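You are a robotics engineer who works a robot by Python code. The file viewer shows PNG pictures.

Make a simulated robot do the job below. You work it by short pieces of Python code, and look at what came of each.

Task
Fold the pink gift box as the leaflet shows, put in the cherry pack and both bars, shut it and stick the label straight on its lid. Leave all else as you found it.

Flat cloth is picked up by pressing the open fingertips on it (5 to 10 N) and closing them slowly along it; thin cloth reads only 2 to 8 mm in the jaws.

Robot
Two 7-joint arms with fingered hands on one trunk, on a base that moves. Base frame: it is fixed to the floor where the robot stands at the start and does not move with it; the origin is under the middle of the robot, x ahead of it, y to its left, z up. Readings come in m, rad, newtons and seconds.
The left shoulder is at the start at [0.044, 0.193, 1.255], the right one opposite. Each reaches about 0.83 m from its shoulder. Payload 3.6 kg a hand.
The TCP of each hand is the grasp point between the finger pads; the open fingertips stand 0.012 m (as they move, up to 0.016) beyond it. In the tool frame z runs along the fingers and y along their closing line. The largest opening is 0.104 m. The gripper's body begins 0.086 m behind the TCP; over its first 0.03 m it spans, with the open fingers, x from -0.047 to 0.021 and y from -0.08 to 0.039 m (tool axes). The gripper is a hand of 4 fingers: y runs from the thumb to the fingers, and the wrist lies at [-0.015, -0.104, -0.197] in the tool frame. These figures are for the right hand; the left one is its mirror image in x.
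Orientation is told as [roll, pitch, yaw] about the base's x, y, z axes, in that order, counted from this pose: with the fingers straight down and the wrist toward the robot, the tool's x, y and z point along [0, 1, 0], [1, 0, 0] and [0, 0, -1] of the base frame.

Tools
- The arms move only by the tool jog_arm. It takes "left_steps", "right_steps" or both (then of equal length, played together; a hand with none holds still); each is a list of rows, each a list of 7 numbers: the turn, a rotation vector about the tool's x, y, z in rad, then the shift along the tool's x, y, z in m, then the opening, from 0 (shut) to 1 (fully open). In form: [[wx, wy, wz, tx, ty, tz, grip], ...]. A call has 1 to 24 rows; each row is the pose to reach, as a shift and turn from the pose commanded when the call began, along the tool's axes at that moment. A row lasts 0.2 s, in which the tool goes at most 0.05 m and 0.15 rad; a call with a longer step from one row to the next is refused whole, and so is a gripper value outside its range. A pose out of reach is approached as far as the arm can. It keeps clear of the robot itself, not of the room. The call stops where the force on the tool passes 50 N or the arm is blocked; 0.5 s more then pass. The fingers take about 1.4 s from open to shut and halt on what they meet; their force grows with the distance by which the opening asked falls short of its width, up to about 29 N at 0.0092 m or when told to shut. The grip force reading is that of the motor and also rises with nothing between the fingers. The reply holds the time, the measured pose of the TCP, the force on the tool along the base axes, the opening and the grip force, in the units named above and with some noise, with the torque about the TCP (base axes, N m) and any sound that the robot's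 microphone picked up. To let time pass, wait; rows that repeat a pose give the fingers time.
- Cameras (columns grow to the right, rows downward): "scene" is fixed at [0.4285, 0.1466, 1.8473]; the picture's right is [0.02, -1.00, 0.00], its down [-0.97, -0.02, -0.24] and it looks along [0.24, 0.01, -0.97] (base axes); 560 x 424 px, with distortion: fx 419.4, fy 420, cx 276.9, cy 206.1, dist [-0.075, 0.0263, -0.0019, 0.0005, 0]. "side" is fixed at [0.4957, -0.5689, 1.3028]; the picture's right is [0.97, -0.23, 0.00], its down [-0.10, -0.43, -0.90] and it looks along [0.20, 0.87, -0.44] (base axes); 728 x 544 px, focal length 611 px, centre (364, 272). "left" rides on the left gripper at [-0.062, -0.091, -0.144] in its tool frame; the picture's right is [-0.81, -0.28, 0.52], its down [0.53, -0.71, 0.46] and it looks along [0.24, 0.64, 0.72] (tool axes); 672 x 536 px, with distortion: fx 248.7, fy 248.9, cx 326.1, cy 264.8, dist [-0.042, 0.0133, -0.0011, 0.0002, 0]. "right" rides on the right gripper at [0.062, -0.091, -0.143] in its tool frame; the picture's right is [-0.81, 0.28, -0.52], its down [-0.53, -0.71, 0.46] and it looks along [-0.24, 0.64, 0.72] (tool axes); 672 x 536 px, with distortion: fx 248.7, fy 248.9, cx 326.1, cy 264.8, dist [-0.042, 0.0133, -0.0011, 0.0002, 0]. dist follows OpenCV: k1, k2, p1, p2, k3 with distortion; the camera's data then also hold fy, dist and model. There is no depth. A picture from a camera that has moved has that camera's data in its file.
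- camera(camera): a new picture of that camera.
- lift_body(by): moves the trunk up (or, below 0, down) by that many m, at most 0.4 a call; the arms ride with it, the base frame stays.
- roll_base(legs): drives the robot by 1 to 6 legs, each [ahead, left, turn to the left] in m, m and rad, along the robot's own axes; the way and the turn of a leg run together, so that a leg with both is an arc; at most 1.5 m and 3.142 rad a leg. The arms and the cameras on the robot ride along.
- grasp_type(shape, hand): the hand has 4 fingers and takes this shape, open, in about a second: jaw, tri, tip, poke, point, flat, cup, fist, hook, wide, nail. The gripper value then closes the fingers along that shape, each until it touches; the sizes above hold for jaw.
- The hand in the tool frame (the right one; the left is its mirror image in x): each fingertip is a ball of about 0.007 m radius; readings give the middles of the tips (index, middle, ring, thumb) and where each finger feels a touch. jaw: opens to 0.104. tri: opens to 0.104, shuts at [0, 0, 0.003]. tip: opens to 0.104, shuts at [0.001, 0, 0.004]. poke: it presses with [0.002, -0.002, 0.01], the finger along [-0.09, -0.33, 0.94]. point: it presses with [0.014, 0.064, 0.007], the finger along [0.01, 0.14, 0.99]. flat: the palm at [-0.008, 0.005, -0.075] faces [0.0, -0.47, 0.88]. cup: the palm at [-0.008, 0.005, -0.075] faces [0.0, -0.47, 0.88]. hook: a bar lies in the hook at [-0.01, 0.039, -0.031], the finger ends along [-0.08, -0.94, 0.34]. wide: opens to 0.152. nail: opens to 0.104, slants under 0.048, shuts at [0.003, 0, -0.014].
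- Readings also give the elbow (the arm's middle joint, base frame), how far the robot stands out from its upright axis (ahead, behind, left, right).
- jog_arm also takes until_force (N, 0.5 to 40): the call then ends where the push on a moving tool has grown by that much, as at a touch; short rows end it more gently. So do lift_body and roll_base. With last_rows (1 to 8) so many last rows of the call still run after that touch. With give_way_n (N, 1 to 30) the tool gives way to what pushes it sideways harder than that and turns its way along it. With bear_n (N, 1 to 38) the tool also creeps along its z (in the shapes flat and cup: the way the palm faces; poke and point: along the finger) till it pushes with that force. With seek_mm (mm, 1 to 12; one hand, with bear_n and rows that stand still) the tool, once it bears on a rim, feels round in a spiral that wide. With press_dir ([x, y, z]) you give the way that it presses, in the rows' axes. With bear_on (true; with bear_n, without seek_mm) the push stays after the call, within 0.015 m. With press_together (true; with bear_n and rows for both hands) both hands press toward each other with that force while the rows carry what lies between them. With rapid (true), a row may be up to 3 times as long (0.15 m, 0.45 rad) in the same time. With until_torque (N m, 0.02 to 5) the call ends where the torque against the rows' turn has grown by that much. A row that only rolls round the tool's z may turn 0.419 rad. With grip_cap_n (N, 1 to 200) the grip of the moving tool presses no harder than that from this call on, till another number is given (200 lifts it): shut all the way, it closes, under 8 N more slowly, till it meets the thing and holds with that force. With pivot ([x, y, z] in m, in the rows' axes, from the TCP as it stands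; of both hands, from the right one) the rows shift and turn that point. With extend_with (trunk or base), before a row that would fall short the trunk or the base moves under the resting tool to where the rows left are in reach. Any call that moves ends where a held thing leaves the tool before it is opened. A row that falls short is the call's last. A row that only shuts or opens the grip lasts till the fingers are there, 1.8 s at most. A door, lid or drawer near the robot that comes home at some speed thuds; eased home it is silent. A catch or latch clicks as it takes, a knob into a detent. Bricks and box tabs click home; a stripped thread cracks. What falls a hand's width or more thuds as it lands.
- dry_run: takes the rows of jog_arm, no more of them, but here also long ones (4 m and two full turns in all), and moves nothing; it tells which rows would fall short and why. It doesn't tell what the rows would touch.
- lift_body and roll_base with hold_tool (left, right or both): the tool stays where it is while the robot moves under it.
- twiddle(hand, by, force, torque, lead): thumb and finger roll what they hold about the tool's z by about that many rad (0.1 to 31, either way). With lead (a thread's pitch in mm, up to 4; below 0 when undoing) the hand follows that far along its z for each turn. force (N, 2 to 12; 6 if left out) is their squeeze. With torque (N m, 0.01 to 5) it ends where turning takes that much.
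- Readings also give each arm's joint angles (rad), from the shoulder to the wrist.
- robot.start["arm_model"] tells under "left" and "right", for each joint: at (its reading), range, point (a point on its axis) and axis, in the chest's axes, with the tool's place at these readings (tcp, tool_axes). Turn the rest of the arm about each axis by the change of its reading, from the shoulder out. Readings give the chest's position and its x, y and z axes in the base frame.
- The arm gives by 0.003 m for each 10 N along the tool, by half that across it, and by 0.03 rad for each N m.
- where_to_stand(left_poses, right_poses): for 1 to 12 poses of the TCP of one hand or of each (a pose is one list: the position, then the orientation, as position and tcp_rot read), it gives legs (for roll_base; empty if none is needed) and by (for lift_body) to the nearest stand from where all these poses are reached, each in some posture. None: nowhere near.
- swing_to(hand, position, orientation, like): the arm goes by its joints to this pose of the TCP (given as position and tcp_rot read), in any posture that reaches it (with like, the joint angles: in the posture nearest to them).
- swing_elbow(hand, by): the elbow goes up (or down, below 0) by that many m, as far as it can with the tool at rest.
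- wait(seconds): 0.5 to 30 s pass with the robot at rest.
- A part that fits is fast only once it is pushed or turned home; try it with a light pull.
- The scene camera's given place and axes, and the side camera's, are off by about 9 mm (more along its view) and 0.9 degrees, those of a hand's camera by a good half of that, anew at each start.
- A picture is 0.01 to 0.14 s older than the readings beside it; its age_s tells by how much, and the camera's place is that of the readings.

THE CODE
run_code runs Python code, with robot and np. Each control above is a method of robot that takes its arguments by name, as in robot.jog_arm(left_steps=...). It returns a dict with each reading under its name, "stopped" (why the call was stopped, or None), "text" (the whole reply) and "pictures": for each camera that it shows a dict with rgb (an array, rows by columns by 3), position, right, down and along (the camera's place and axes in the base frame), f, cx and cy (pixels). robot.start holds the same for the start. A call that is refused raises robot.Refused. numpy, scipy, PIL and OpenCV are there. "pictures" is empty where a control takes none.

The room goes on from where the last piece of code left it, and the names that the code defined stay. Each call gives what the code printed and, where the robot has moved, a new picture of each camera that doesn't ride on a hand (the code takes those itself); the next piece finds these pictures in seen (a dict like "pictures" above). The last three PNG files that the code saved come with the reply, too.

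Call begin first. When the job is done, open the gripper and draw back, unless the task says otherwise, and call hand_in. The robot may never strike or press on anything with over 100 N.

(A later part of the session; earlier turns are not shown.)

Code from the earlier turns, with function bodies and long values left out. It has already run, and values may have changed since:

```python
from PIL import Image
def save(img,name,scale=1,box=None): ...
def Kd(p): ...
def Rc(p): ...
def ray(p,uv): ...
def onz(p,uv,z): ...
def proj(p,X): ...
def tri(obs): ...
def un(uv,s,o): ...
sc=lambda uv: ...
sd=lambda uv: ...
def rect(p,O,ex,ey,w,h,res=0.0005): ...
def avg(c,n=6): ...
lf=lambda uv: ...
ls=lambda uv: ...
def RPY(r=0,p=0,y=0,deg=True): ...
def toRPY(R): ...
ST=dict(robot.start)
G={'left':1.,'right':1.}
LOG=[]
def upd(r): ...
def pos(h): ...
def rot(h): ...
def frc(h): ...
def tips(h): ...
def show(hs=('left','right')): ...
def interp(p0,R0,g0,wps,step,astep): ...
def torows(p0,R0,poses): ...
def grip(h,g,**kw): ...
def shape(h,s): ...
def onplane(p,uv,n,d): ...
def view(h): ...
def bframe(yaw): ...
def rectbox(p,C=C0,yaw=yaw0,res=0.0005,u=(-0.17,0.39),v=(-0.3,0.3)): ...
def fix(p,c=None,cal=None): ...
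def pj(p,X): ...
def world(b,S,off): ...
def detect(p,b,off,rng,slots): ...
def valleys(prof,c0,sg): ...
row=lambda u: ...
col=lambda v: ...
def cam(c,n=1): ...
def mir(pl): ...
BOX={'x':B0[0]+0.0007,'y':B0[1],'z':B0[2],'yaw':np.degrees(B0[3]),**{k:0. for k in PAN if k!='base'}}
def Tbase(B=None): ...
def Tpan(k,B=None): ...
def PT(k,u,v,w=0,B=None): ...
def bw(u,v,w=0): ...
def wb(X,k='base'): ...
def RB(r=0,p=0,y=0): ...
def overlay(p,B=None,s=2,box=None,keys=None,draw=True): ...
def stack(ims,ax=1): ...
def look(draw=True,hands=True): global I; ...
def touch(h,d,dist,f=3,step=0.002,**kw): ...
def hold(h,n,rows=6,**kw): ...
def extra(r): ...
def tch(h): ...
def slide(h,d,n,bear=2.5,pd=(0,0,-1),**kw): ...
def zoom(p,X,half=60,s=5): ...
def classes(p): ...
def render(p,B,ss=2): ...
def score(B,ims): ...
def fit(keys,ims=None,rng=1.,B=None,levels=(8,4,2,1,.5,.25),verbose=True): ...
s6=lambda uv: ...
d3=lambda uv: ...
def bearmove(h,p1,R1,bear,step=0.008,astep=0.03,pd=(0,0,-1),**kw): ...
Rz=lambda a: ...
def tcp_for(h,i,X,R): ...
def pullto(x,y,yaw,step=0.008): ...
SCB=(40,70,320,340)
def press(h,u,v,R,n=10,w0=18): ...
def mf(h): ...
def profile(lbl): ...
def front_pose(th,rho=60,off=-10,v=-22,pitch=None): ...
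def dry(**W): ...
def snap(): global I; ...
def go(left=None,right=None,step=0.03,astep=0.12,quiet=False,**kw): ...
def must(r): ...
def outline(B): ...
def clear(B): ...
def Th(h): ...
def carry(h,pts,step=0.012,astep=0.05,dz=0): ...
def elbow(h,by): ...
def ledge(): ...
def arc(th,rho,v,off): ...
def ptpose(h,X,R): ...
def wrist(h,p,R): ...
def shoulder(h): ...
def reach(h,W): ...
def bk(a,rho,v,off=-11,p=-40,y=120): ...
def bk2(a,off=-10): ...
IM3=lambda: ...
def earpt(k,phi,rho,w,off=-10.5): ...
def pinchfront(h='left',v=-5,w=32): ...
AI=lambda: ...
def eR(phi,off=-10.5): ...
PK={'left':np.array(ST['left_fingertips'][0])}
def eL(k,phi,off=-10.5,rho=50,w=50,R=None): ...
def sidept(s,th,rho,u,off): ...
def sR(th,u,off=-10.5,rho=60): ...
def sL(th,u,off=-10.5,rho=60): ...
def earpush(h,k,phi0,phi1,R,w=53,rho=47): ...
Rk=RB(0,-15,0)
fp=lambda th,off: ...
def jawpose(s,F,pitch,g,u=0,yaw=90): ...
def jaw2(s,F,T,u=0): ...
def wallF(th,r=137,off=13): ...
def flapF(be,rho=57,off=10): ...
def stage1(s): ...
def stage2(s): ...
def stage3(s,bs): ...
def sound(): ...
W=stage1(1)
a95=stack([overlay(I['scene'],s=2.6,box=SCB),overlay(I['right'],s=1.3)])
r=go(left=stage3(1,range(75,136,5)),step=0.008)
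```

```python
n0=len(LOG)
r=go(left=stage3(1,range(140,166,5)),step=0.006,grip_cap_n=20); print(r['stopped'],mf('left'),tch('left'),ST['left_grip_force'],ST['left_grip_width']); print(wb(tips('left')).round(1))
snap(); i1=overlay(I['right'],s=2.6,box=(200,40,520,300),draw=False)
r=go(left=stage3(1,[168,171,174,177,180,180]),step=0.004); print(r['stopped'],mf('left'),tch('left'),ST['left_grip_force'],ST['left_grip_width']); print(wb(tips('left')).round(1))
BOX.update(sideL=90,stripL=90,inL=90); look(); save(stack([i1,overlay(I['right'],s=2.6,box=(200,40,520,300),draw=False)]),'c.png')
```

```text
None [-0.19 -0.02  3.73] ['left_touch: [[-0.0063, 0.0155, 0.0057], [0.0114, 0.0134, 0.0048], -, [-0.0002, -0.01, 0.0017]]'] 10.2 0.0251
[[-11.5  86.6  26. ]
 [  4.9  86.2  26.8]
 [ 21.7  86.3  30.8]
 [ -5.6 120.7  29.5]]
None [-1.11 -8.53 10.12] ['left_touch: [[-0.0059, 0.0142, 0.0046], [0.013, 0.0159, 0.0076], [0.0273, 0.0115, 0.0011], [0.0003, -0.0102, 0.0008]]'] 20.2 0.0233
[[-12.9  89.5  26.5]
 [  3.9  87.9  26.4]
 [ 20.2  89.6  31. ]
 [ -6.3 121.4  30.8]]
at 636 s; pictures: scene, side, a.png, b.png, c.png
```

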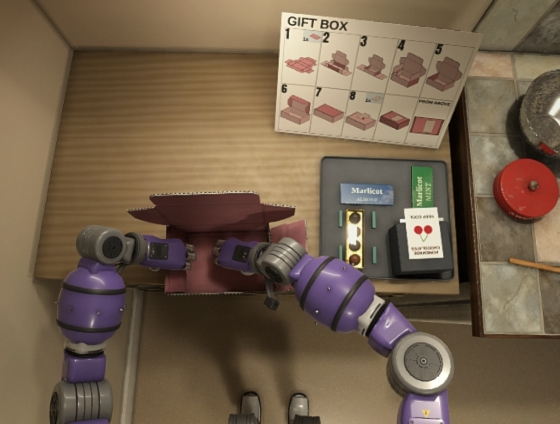

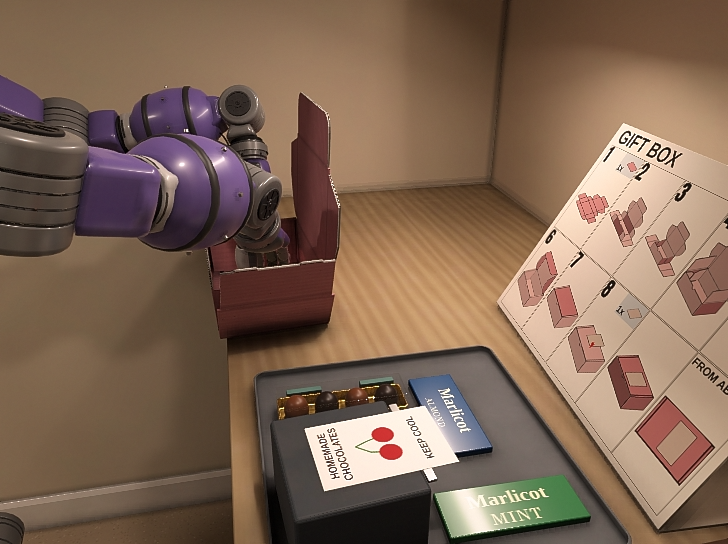

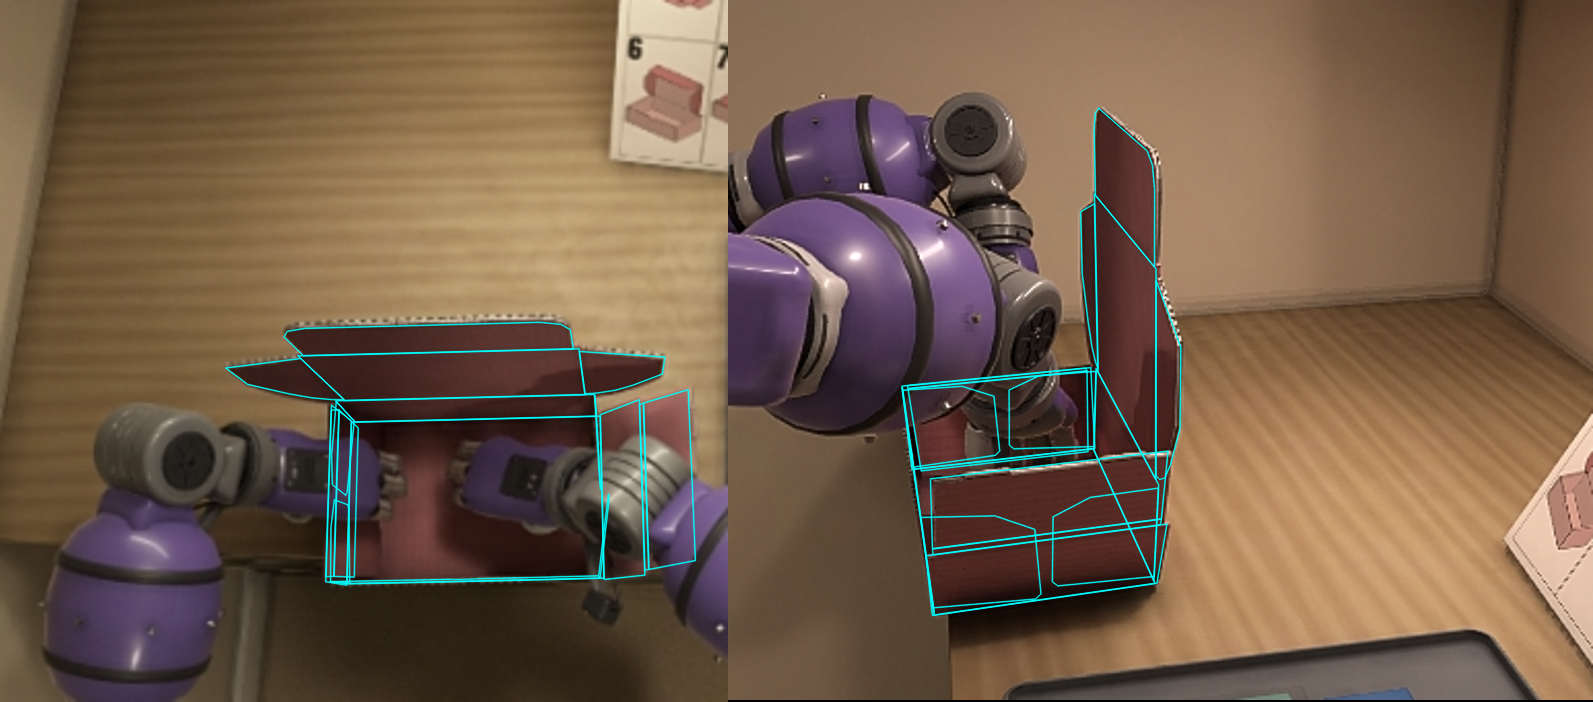

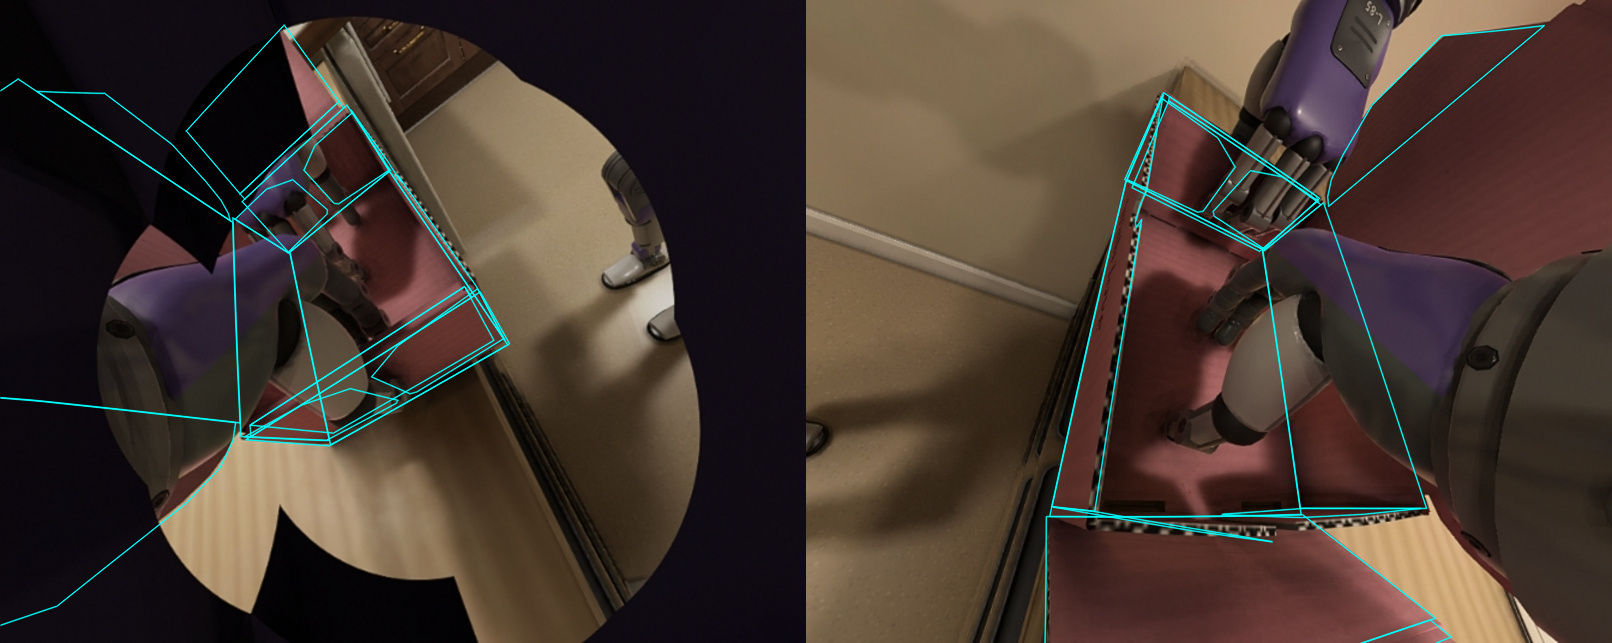

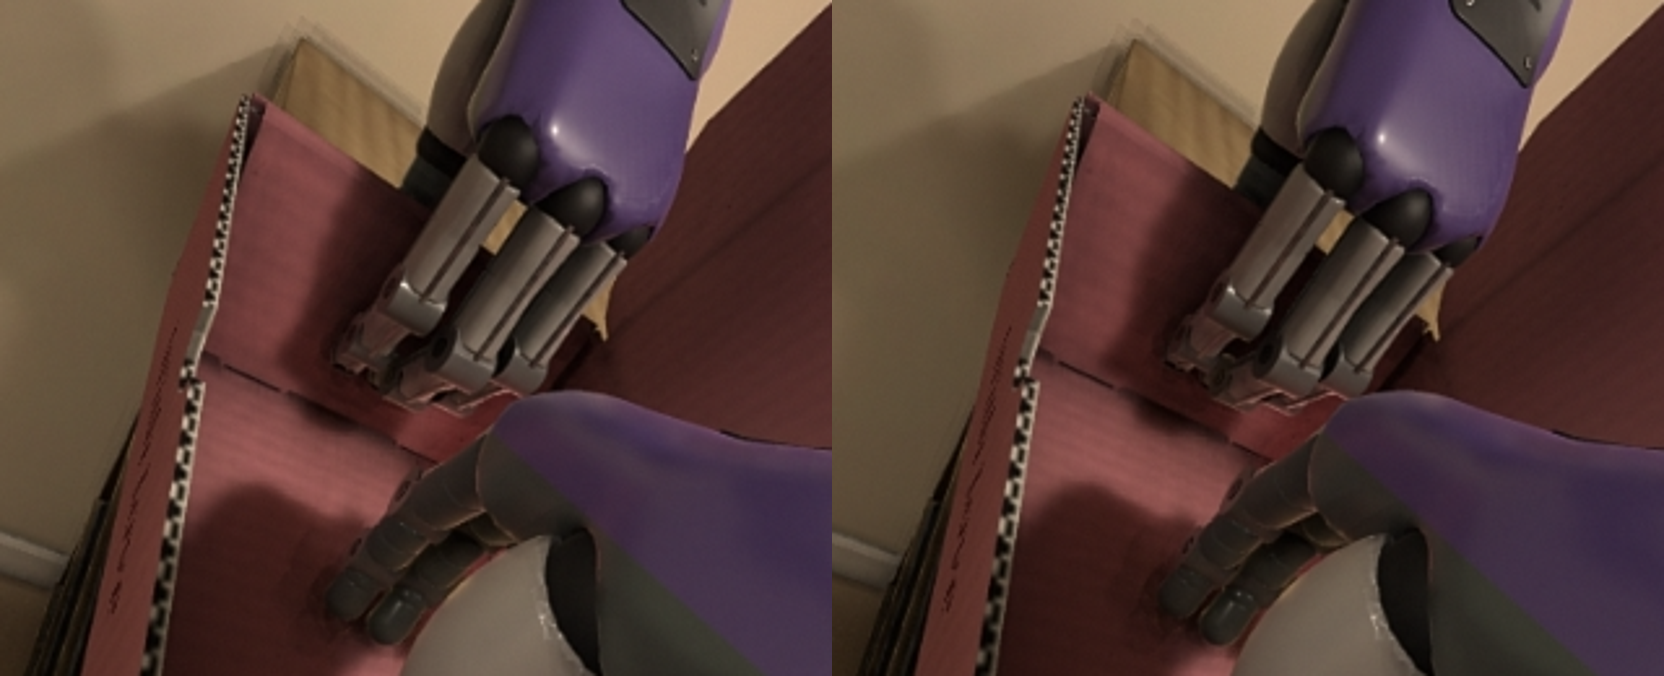

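```python
def rel(h,dp=(0,0,0),drot=(0,0,0),n=3,g=None,pivot=None,**kw):
    R=rot(h); t=R.T@np.array(dp,float); w=np.radians(np.array(drot,float))
    if g is not None: G[h]=g
    rows=[[*map(float,w*(i+1)/n),*map(float,t*(i+1)/n),float(G[h])] for i in range(n)]; rows+=[rows[-1]]*2
    r=upd(robot.jog_arm(**{h+'_steps':rows},**kw)); LOG.append(r['text']); e=extra(r)
    if e: print('  >',e)
    return r
def st(h): print(h,'F',frc(h),'w',ST[h+'_grip_width'],'gf',ST[h+'_grip_force'],wb(tips(h))[:,1:].round(1).tolist())
rel('left',[0,-0.001,0.003]); st('left')
# tool-x turn that raises the fingers (+y) and lowers the thumb: +y -> -z
rel('left',[0,0,0.001],[-5,0,0],n=5); st('left')
rel('left',[0,0,0.0],[-4,0,0],n=5); st('left')
snap(); save(stack([overlay(I['right'],s=2.6,box=(200,40,520,300),draw=False),overlay(I['scene'],s=6,box=(130,200,260,310),draw=False)]),'c.png')
```

```text
left F [ 0.2 -5.3  4.8] w 0.0232 gf 20.4 [[89.5, 26.7], [88.0, 26.6], [89.6, 31.1], [121.4, 31.2]]
left F [-0.7 -5.   1.9] w 0.0228 gf 20.3 [[90.1, 27.2], [88.6, 27.1], [90.6, 29.4], [121.9, 28.4]]
left F [-3.1 -3.1  3.9] w 0.0193 gf 19.8 [[93.7, 28.4], [92.8, 28.2], [93.6, 33.6], [122.0, 29.5]]
at 641 s; pictures: scene, side, c.png
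```

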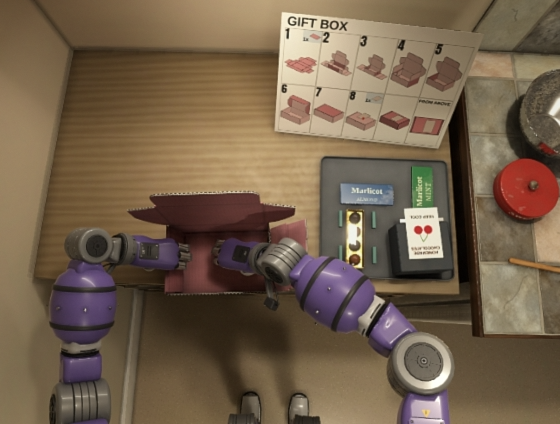

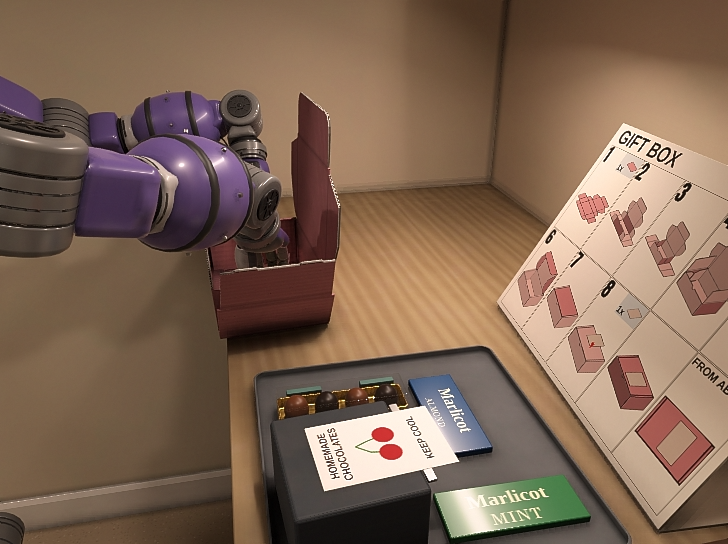

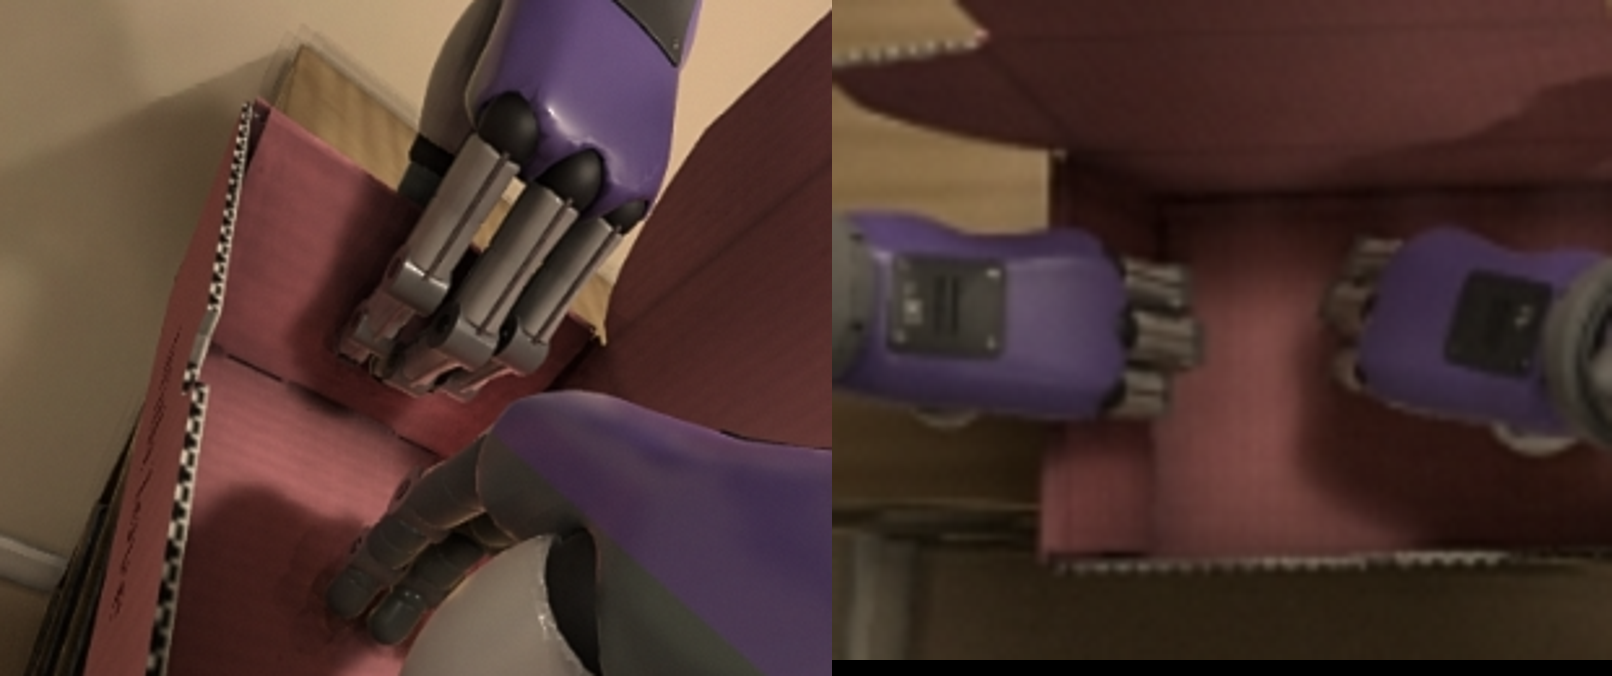

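```python
import inspect
print(BOX)
show('left'); show('right')
look(True,('left','right'))
```

```text
{'x': np.float64(0.5320689967821132), 'y': np.float64(0.2833576340526246), 'z': np.float64(0.8638601478371739), 'yaw': np.float64(2.908936678011498), 'front': 89, 'back': 86.0, 'lid': 2.5, 'tuck': 0, 'feL': 88, 'beL': 87, 'sideL': 90, 'stripL': 90, 'inL': 90, 'lfL': 0, 'feR': 82, 'beR': 88, 'sideR': 61.0, 'stripR': 0, 'inR': 0, 'lfR': 0}
left p [0.5198 0.393  0.8954] rpy [  0.1  -3.1 -87.5] F [-3.1 -3.1  3.9] w 0.0193 gf 19.8 elb [0.2419, 0.4976, 1.068]
right p [0.5261 0.2454 0.8753] rpy [ 0.  -0.5 74.8] F [ 1.8  3.1 21.6] w 0.0586 gf 0.1 elb [0.342, -0.075, 1.1592]
at 641 s; pictures: a.png, b.png
```

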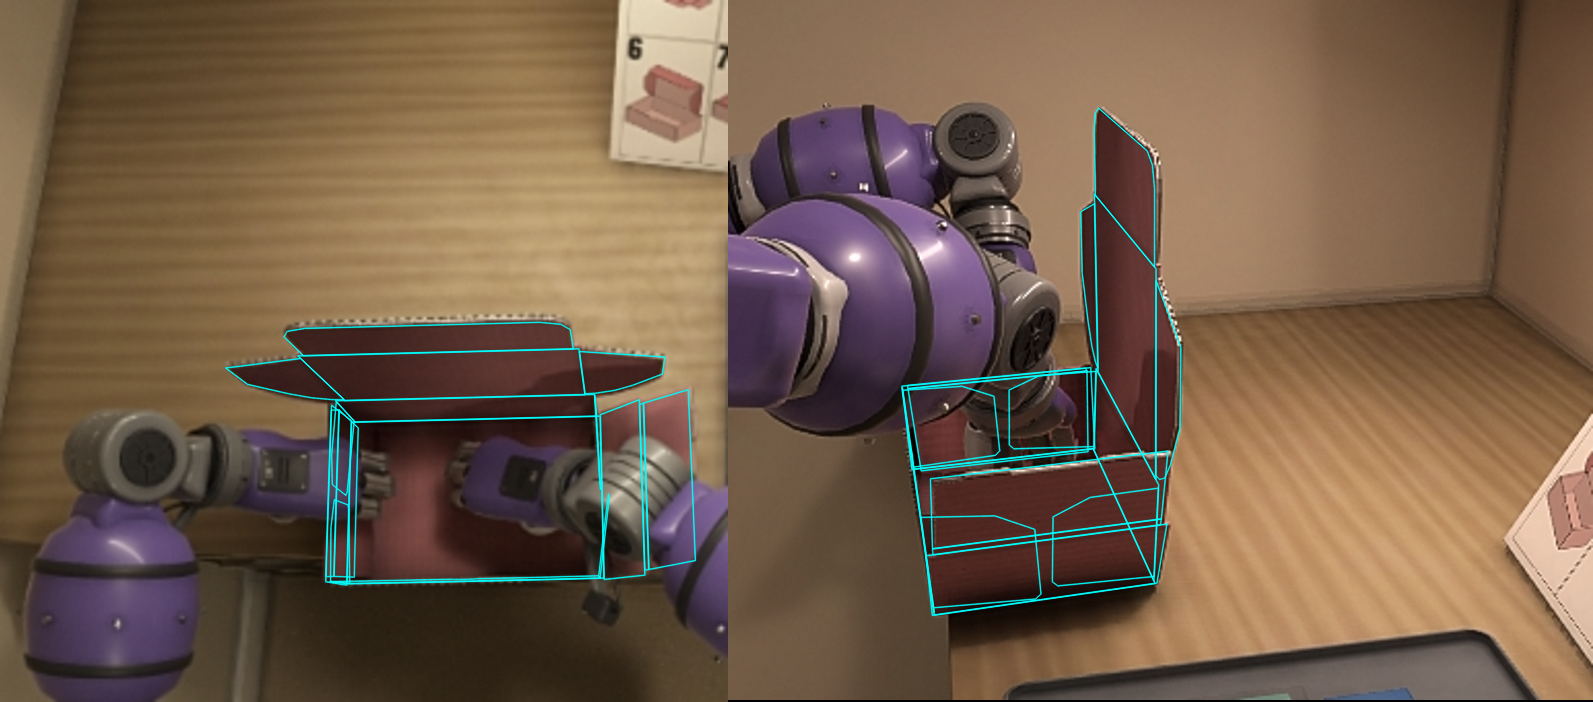

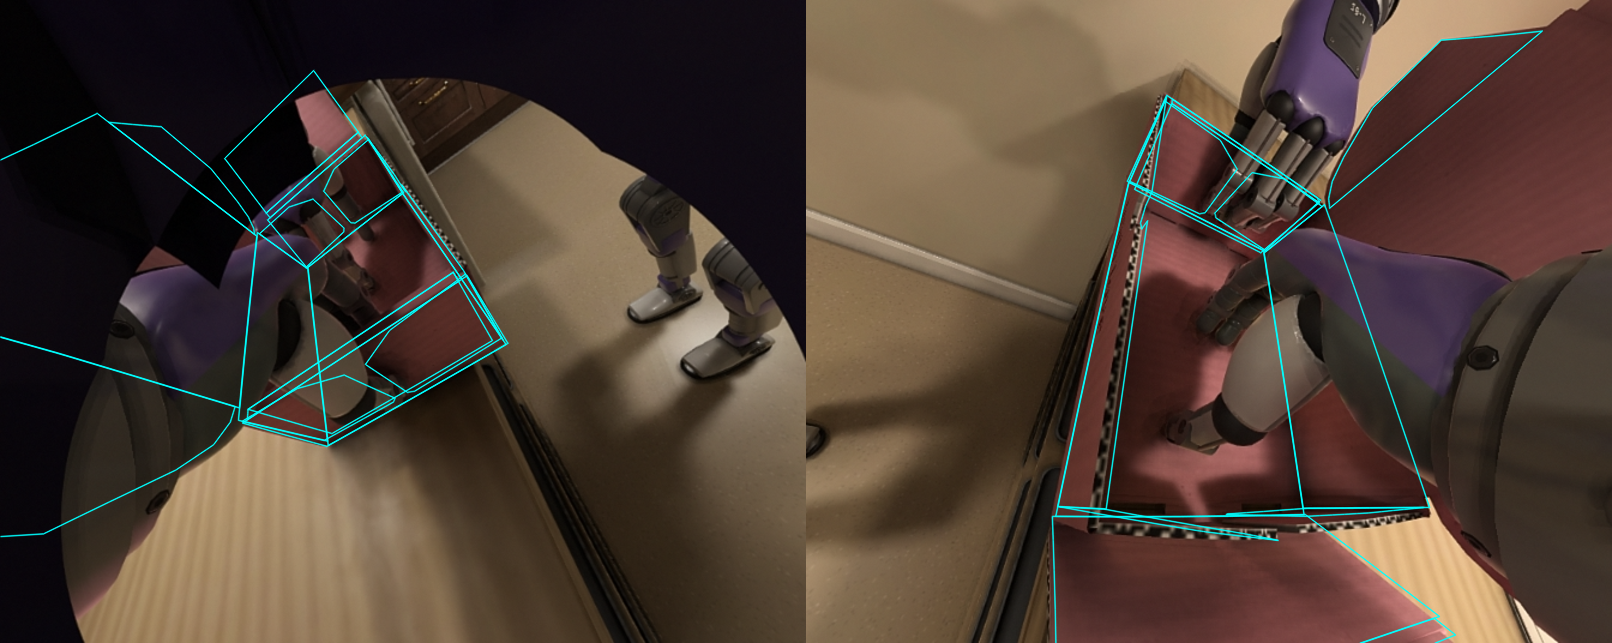

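```python
st('left'); print(tch('left')); print(wb(tips('left')).round(1))
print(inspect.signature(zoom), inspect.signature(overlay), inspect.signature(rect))
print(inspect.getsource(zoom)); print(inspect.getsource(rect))
save(zoom(I['right'],(260,50,460,240),5),'c.png')
for l in LOG[-3:]: print(l[:900]); print('--')
```

```text
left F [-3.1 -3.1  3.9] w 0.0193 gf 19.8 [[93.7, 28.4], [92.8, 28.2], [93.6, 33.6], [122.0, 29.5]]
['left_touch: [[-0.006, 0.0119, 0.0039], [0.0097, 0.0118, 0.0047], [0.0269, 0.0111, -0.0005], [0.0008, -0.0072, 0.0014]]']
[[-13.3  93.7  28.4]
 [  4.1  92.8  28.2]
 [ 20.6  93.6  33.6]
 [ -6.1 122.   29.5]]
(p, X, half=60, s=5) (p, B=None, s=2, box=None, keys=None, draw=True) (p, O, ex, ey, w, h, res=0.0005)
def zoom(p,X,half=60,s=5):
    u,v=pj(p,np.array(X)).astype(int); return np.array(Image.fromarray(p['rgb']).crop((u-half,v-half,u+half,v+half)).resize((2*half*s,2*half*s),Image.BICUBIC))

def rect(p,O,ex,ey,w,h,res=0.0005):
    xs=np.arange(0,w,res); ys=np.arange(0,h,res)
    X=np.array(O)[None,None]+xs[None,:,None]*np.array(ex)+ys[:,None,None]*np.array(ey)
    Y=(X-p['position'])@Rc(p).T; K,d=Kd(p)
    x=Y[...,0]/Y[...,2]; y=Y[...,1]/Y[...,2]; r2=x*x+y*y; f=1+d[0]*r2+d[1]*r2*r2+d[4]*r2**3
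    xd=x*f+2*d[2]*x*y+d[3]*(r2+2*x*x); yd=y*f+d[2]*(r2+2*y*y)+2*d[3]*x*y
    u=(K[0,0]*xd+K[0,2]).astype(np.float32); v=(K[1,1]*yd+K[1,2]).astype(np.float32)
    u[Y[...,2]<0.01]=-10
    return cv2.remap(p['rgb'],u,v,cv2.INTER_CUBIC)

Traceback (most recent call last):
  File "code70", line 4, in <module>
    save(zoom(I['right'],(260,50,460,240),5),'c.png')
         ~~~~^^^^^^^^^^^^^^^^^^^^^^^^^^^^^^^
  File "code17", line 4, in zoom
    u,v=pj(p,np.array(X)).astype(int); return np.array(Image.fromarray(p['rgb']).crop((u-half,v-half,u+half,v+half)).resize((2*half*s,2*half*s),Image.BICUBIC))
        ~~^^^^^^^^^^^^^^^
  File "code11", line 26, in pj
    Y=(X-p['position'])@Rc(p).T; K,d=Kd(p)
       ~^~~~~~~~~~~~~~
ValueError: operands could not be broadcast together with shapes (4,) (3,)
at 641 s; pictures: none, as the robot has not moved
```

```python
def crop(p,box,s=5):
    im=Image.fromarray(p['rgb']).crop(box); return np.array(im.resize((int(im.width*s),int(im.height*s)),Image.BICUBIC))
def bright(a,g=0.6): return (255*(a/255.)**g).astype(np.uint8)
save(stack([bright(crop(I['right'],(250,50,460,240),4.5)), bright(crop(I['left'],(180,220,400,410),4.5))]),'c.png')
for l in LOG[-2:]: print(l[:1200]); print('--')
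```

```text
t: 638.6
left_position: [0.5191, 0.3907, 0.8943]
left_tcp_rot: [0.0, 0.016, -1.521]
left_contact_force: [-0.7, -5.0, 1.9]
left_mean force: [0.04, -4.17, 2.46]
left_torque: [-0.02, -0.02, -0.05]
left_grip_width: 0.0228
left_grip_force: 20.3
left_shape: jaw
left_fingertips: [[-0.0061, 0.0178, 0.003], [0.0107, 0.0193, 0.003], [0.0281, 0.0172, 0.0008], [0.0005, -0.014, 0.0023]]
left_touch: [[-0.0058, 0.0141, 0.0049], [0.0113, 0.0138, 0.0044], [0.0287, 0.0129, 0.0011], [-0.0009, -0.0097, 0.0017]]
left_joint angles: [1.04, 0.546, -0.367, 1.154, 1.283, -1.635, -1.374]
left_elbow: [0.2421, 0.4942, 1.0683]
right_position: [0.5279, 0.2438, 0.8759]
right_tcp_rot: [-0.001, -0.006, 1.305]
right_contact_force: [0.8, 2.8, 21.7]
right_mean force: [1.09, 3.5, 21.76]
right_still pressing with: 22
right_torque: [-0.57, 0.15, 0.04]
right_grip_width: 0.0569
right_grip_force: 0.0
right_shape: jaw
right_fingertips: [[0.0056, 0.0364, 0.0041], [-0.0114, 0.0352, 0.0037], [-0.0275, 0.0359, 0.0002], [-0.0005, -0.0361, 0.0035]]
right_touch: [-, [-0.0079, 0.0344, 0.011], -, [0.0046, -0.0398, 0.011]]
right_joint angles: [1.593, 0.197, -1.698, 1.138, 1.677, -0.675, -0.494]
right_elbow: [0.3427, -0.0755, 1.1588]
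l
--
t: 640.5
left_position: [0.5198, 0.393, 0.8954]
left_tcp_rot: [0.001, -0.054, -1.527]
left_contact_force: [-3.1, -3.1, 3.9]
left_mean force: [-1.61, -2.31, 2.99]
left_torque: [0.02, 0.03, -0.06]
left_grip_width: 0.0193
left_grip_force: 19.8
left_shape: jaw
left_fingertips: [[-0.0065, 0.0163, 0.004], [0.0109, 0.017, 0.0043], [0.0274, 0.0164, -0.0011], [0.0005, -0.012, 0.0014]]
left_touch: [[-0.006, 0.0119, 0.0039], [0.0097, 0.0118, 0.0047], [0.0269, 0.0111, -0.0005], [0.0008, -0.0072, 0.0014]]
left_joint angles: [1.038, 0.545, -0.335, 1.101, 1.332, -1.639, -1.431]
left_elbow: [0.2419, 0.4976, 1.068]
right_position: [0.5261, 0.2454, 0.8753]
right_tcp_rot: [0.0, -0.009, 1.305]
right_contact_force: [1.8, 3.1, 21.6]
right_mean force: [1.03, 2.65, 22.67]
right_still pressing with: 22
right_torque: [-0.43, 0.14, 0.08]
right_grip_width: 0.0586
right_grip_force: 0.1
right_shape: jaw
right_fingertips: [[0.0056, 0.0364, 0.0041], [-0.0112, 0.037, 0.0039], [-0.0275, 0.0359, 0.0002], [-0.0005, -0.0361, 0.0035]]
right_touch: [-, [-0.0089, 0.0362, 0.0126], -, [0.0026, -0.0408, 0.0121]]
right_joint angles: [1.593, 0.199, -1.698, 1.143, 1.676, -0.672, -0.494]
right_elbow: [0.342, -0.075, 1.1592]
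lef
--
at 641 s; pictures: c.png
```

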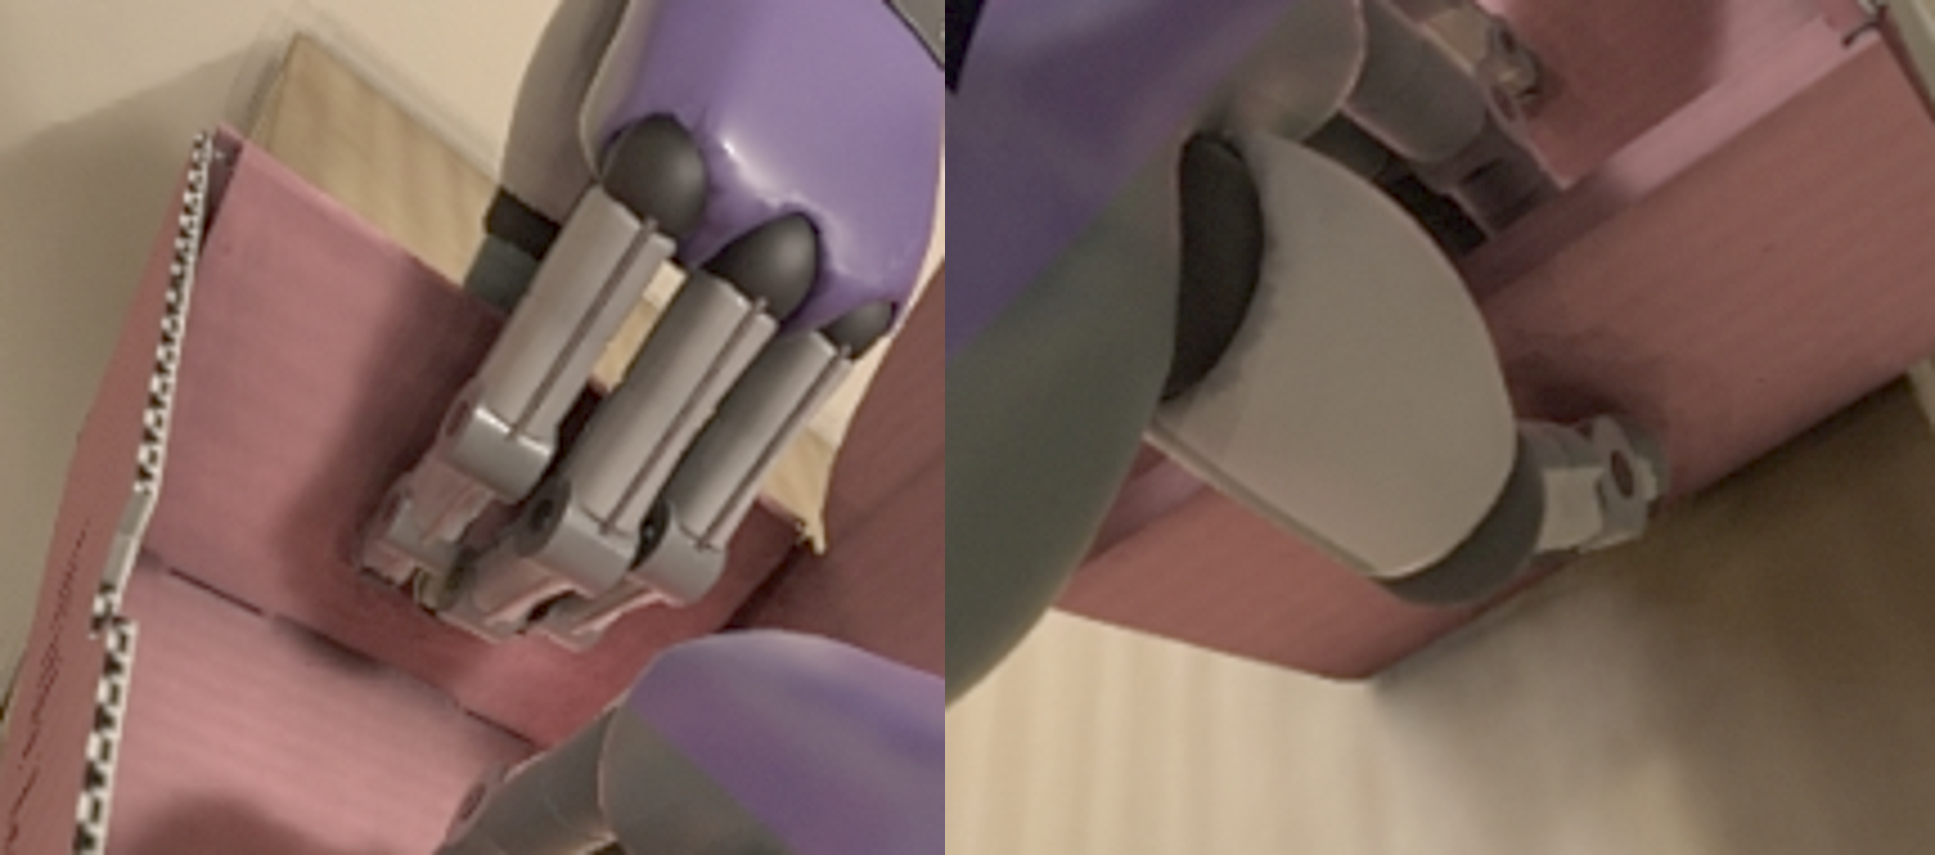

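```python
r=rel('left',[0,0.001,0.0015],[-3,0,0],n=4,g=0.05,grip_cap_n=22); st('left'); print(mf('left'))
r=rel('left',[0,0.001,0.001],[-3,0,0],n=4,g=0.0); st('left'); print(mf('left'))
```

```text
left F [-1.9  2.4 -0.5] w 0.0132 gf 22.4 [[101.4, 29.0], [100.2, 27.8], [100.5, 33.3], [120.9, 29.0]]
[-1.42  2.04  0.36]
left F [-0.1  1.8 -0.6] w 0.0102 gf 22.2 [[102.4, 29.6], [103.7, 30.6], [102.4, 33.9], [122.0, 29.7]]
[-0.65  1.83  0.2 ]
at 645 s; pictures: scene, side
```

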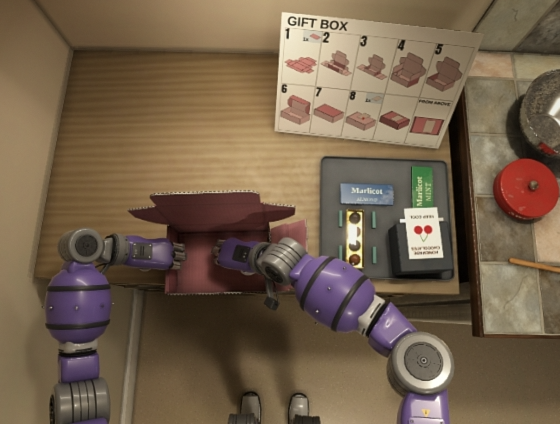

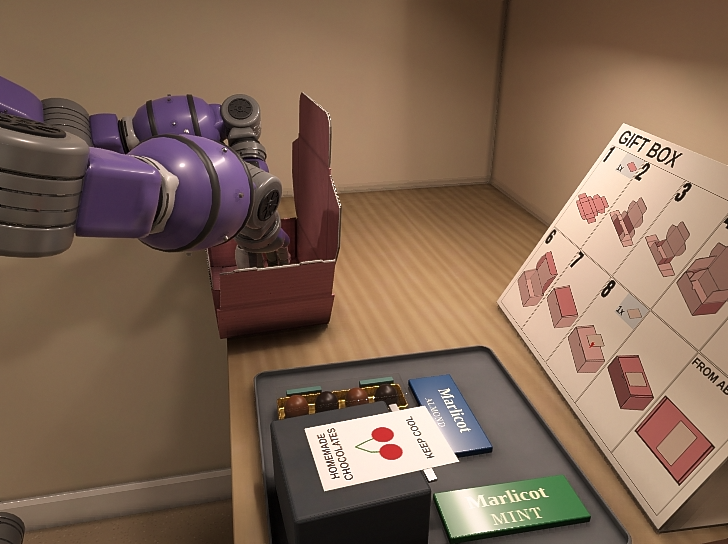

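```python
for l in LOG[-2:]: print([x for x in l.split('\n') if 'sound' in x.lower() or 'click' in x.lower()])
print(ST.keys())
look(True)
save(stack([bright(crop(I['right'],(250,50,460,240),4.5)), bright(crop(I['left'],(180,220,400,410),4.5))]),'c.png')
```

```text
[]
[]
dict_keys(['stopped', 'text', 't', 'left_position', 'left_tcp_rot', 'left_contact_force', 'left_torque', 'left_grip_width', 'left_grip_force', 'left_shape', 'left_fingertips', 'left_joint angles', 'left_elbow', 'right_position', 'right_tcp_rot', 'right_contact_force', 'right_torque', 'right_grip_width', 'right_grip_force', 'right_shape', 'right_fingertips', 'right_joint angles', 'right_elbow', 'trunk travel left (down, up)', 'robot x, y, heading', 'stands out', 'chest position', 'chest axes', 'pictures', 'arm_model', "right joints allow a turn about the tool's z of", 'left_mean force', 'right_mean force', 'taken', "left joints allow a turn about the tool's z of", 'left hand out of reach, approached as far as the arm can', 'left_touch', 'stopped in row 11 (left hand)', 'stopped in row 9 (left hand)', 'left_still pressing with', 'stopped in row 9 (right hand)', 'right_touch', 'stopped in row 19 (left hand)', 'stopped in row 10 (left hand)', 'stopped in row 7 (left hand)', 'right hand out of reach, approached as far as the arm can', 'stopped in row 8 (left hand)', 'stopped in row 5 (right hand)', 'right_still pressing with', 'stopped in row 5 (left hand)', 'stopped in row 6 (right hand)', 'stopped in row 22 (left hand)', 'stopped in row 2 (right hand)', 'stopped in row 4 (right hand)'])
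at 645 s; pictures: a.png, b.png, c.png
```

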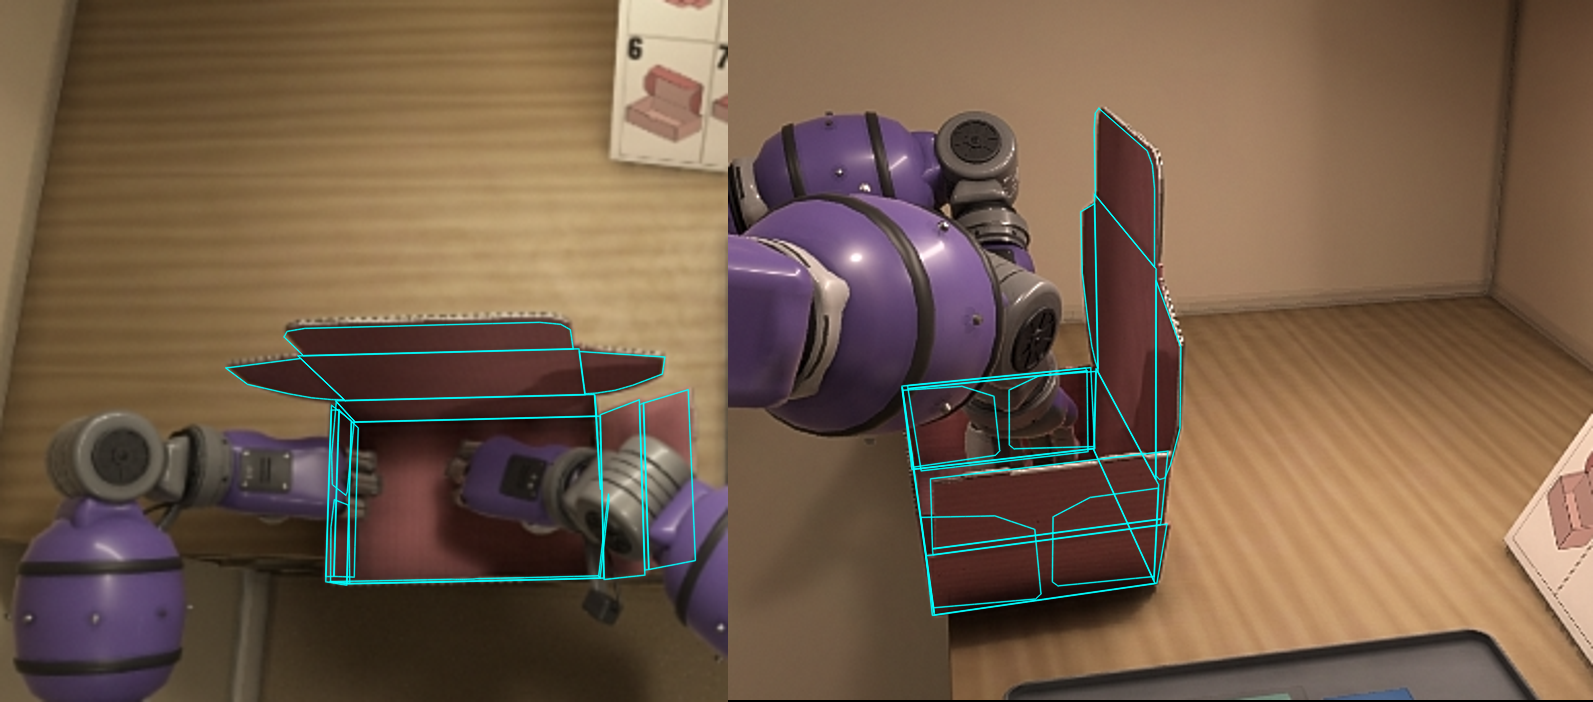

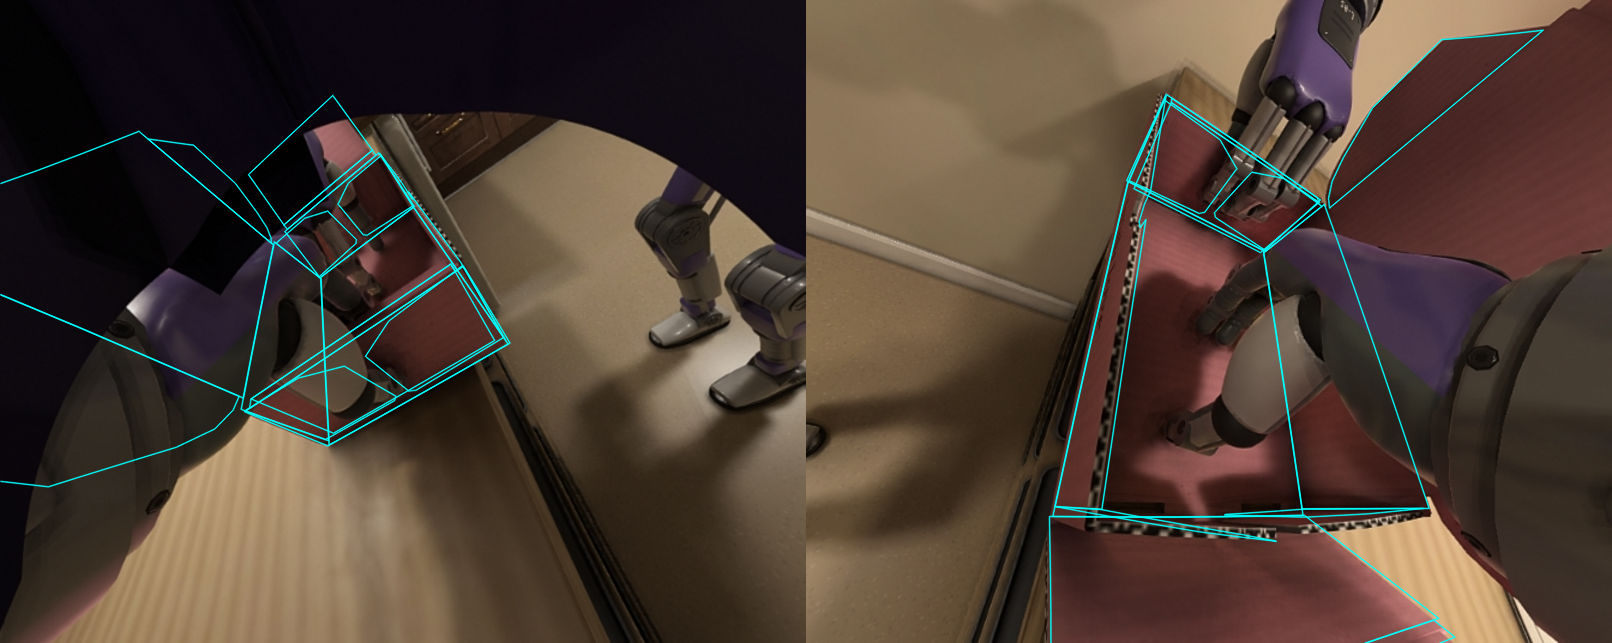

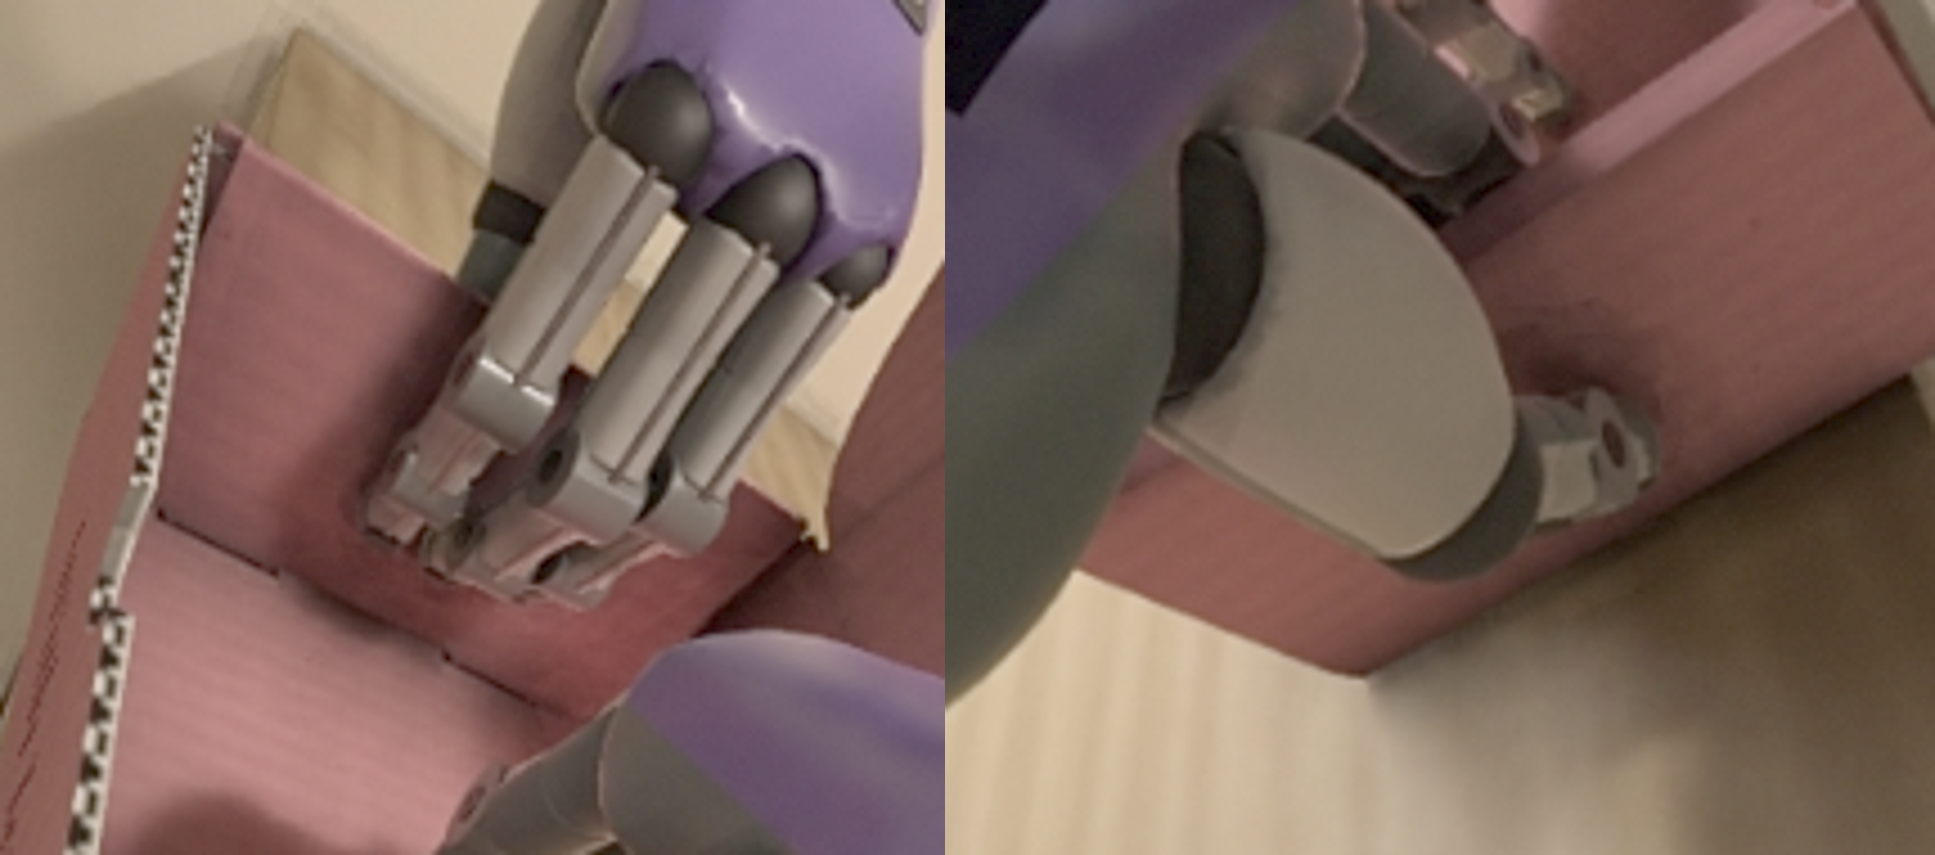

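```python
r=rel('left',[0,0,-0.002],[2,0,0],n=4); st('left'); print(mf('left'))
r=rel('left',[0,0,-0.002],[2,0,0],n=4); st('left'); print(mf('left'))
print(LOG[-1][-900:])
I['right']=cam('right')
save(stack([bright(crop(I['right'],(250,50,460,240),4.5))]),'c.png')
```

```text
left F [-1.9  0.1  1.4] w 0.0094 gf 21.8 [[103.0, 29.6], [103.8, 30.3], [102.3, 33.6], [122.1, 28.2]]
[-1.19  0.35  1.23]
left F [-0.3  0.7  4.6] w 0.0094 gf 22.2 [[102.8, 29.2], [103.5, 29.8], [102.3, 33.9], [121.9, 28.2]]
[-1.57  1.18  4.52]
: [0.5272, 0.2442, 0.8745]
right_tcp_rot: [-0.002, -0.009, 1.304]
right_contact_force: [2.6, 2.0, 22.6]
right_mean force: [1.78, 1.59, 21.61]
right_still pressing with: 22
right_torque: [-0.72, 0.23, 0.06]
right_grip_width: 0.0569
right_grip_force: 0.1
right_shape: jaw
right_fingertips: [[0.0059, 0.0347, 0.0041], [-0.0111, 0.0351, 0.0037], [-0.0275, 0.0359, 0.0002], [0.0009, -0.0362, 0.0025]]
right_touch: [-, [-0.0082, 0.0339, 0.0131], -, [0.0042, -0.0402, 0.0112]]
right_joint angles: [1.592, 0.201, -1.698, 1.143, 1.674, -0.672, -0.494]
right_elbow: [0.3403, -0.0778, 1.1575]
left joints allow a turn about the tool's z of: [0.873, -4.538]
trunk travel left (down, up): [-0.481, 0.056]
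robot x, y, heading: [0.0004, 0.1493, 0.004]
stands out: [0.579, 0.26, 0.45, 0.296]
chest position: [0.0241, 0.1496, 1.2618]
chest axes: [[0.9474, 0.0002, -0.3201], [-0.0002, 1.0, 0.0], [0.3201, 0.0, 0.9474]]
at 649 s; pictures: scene, side, c.png
```

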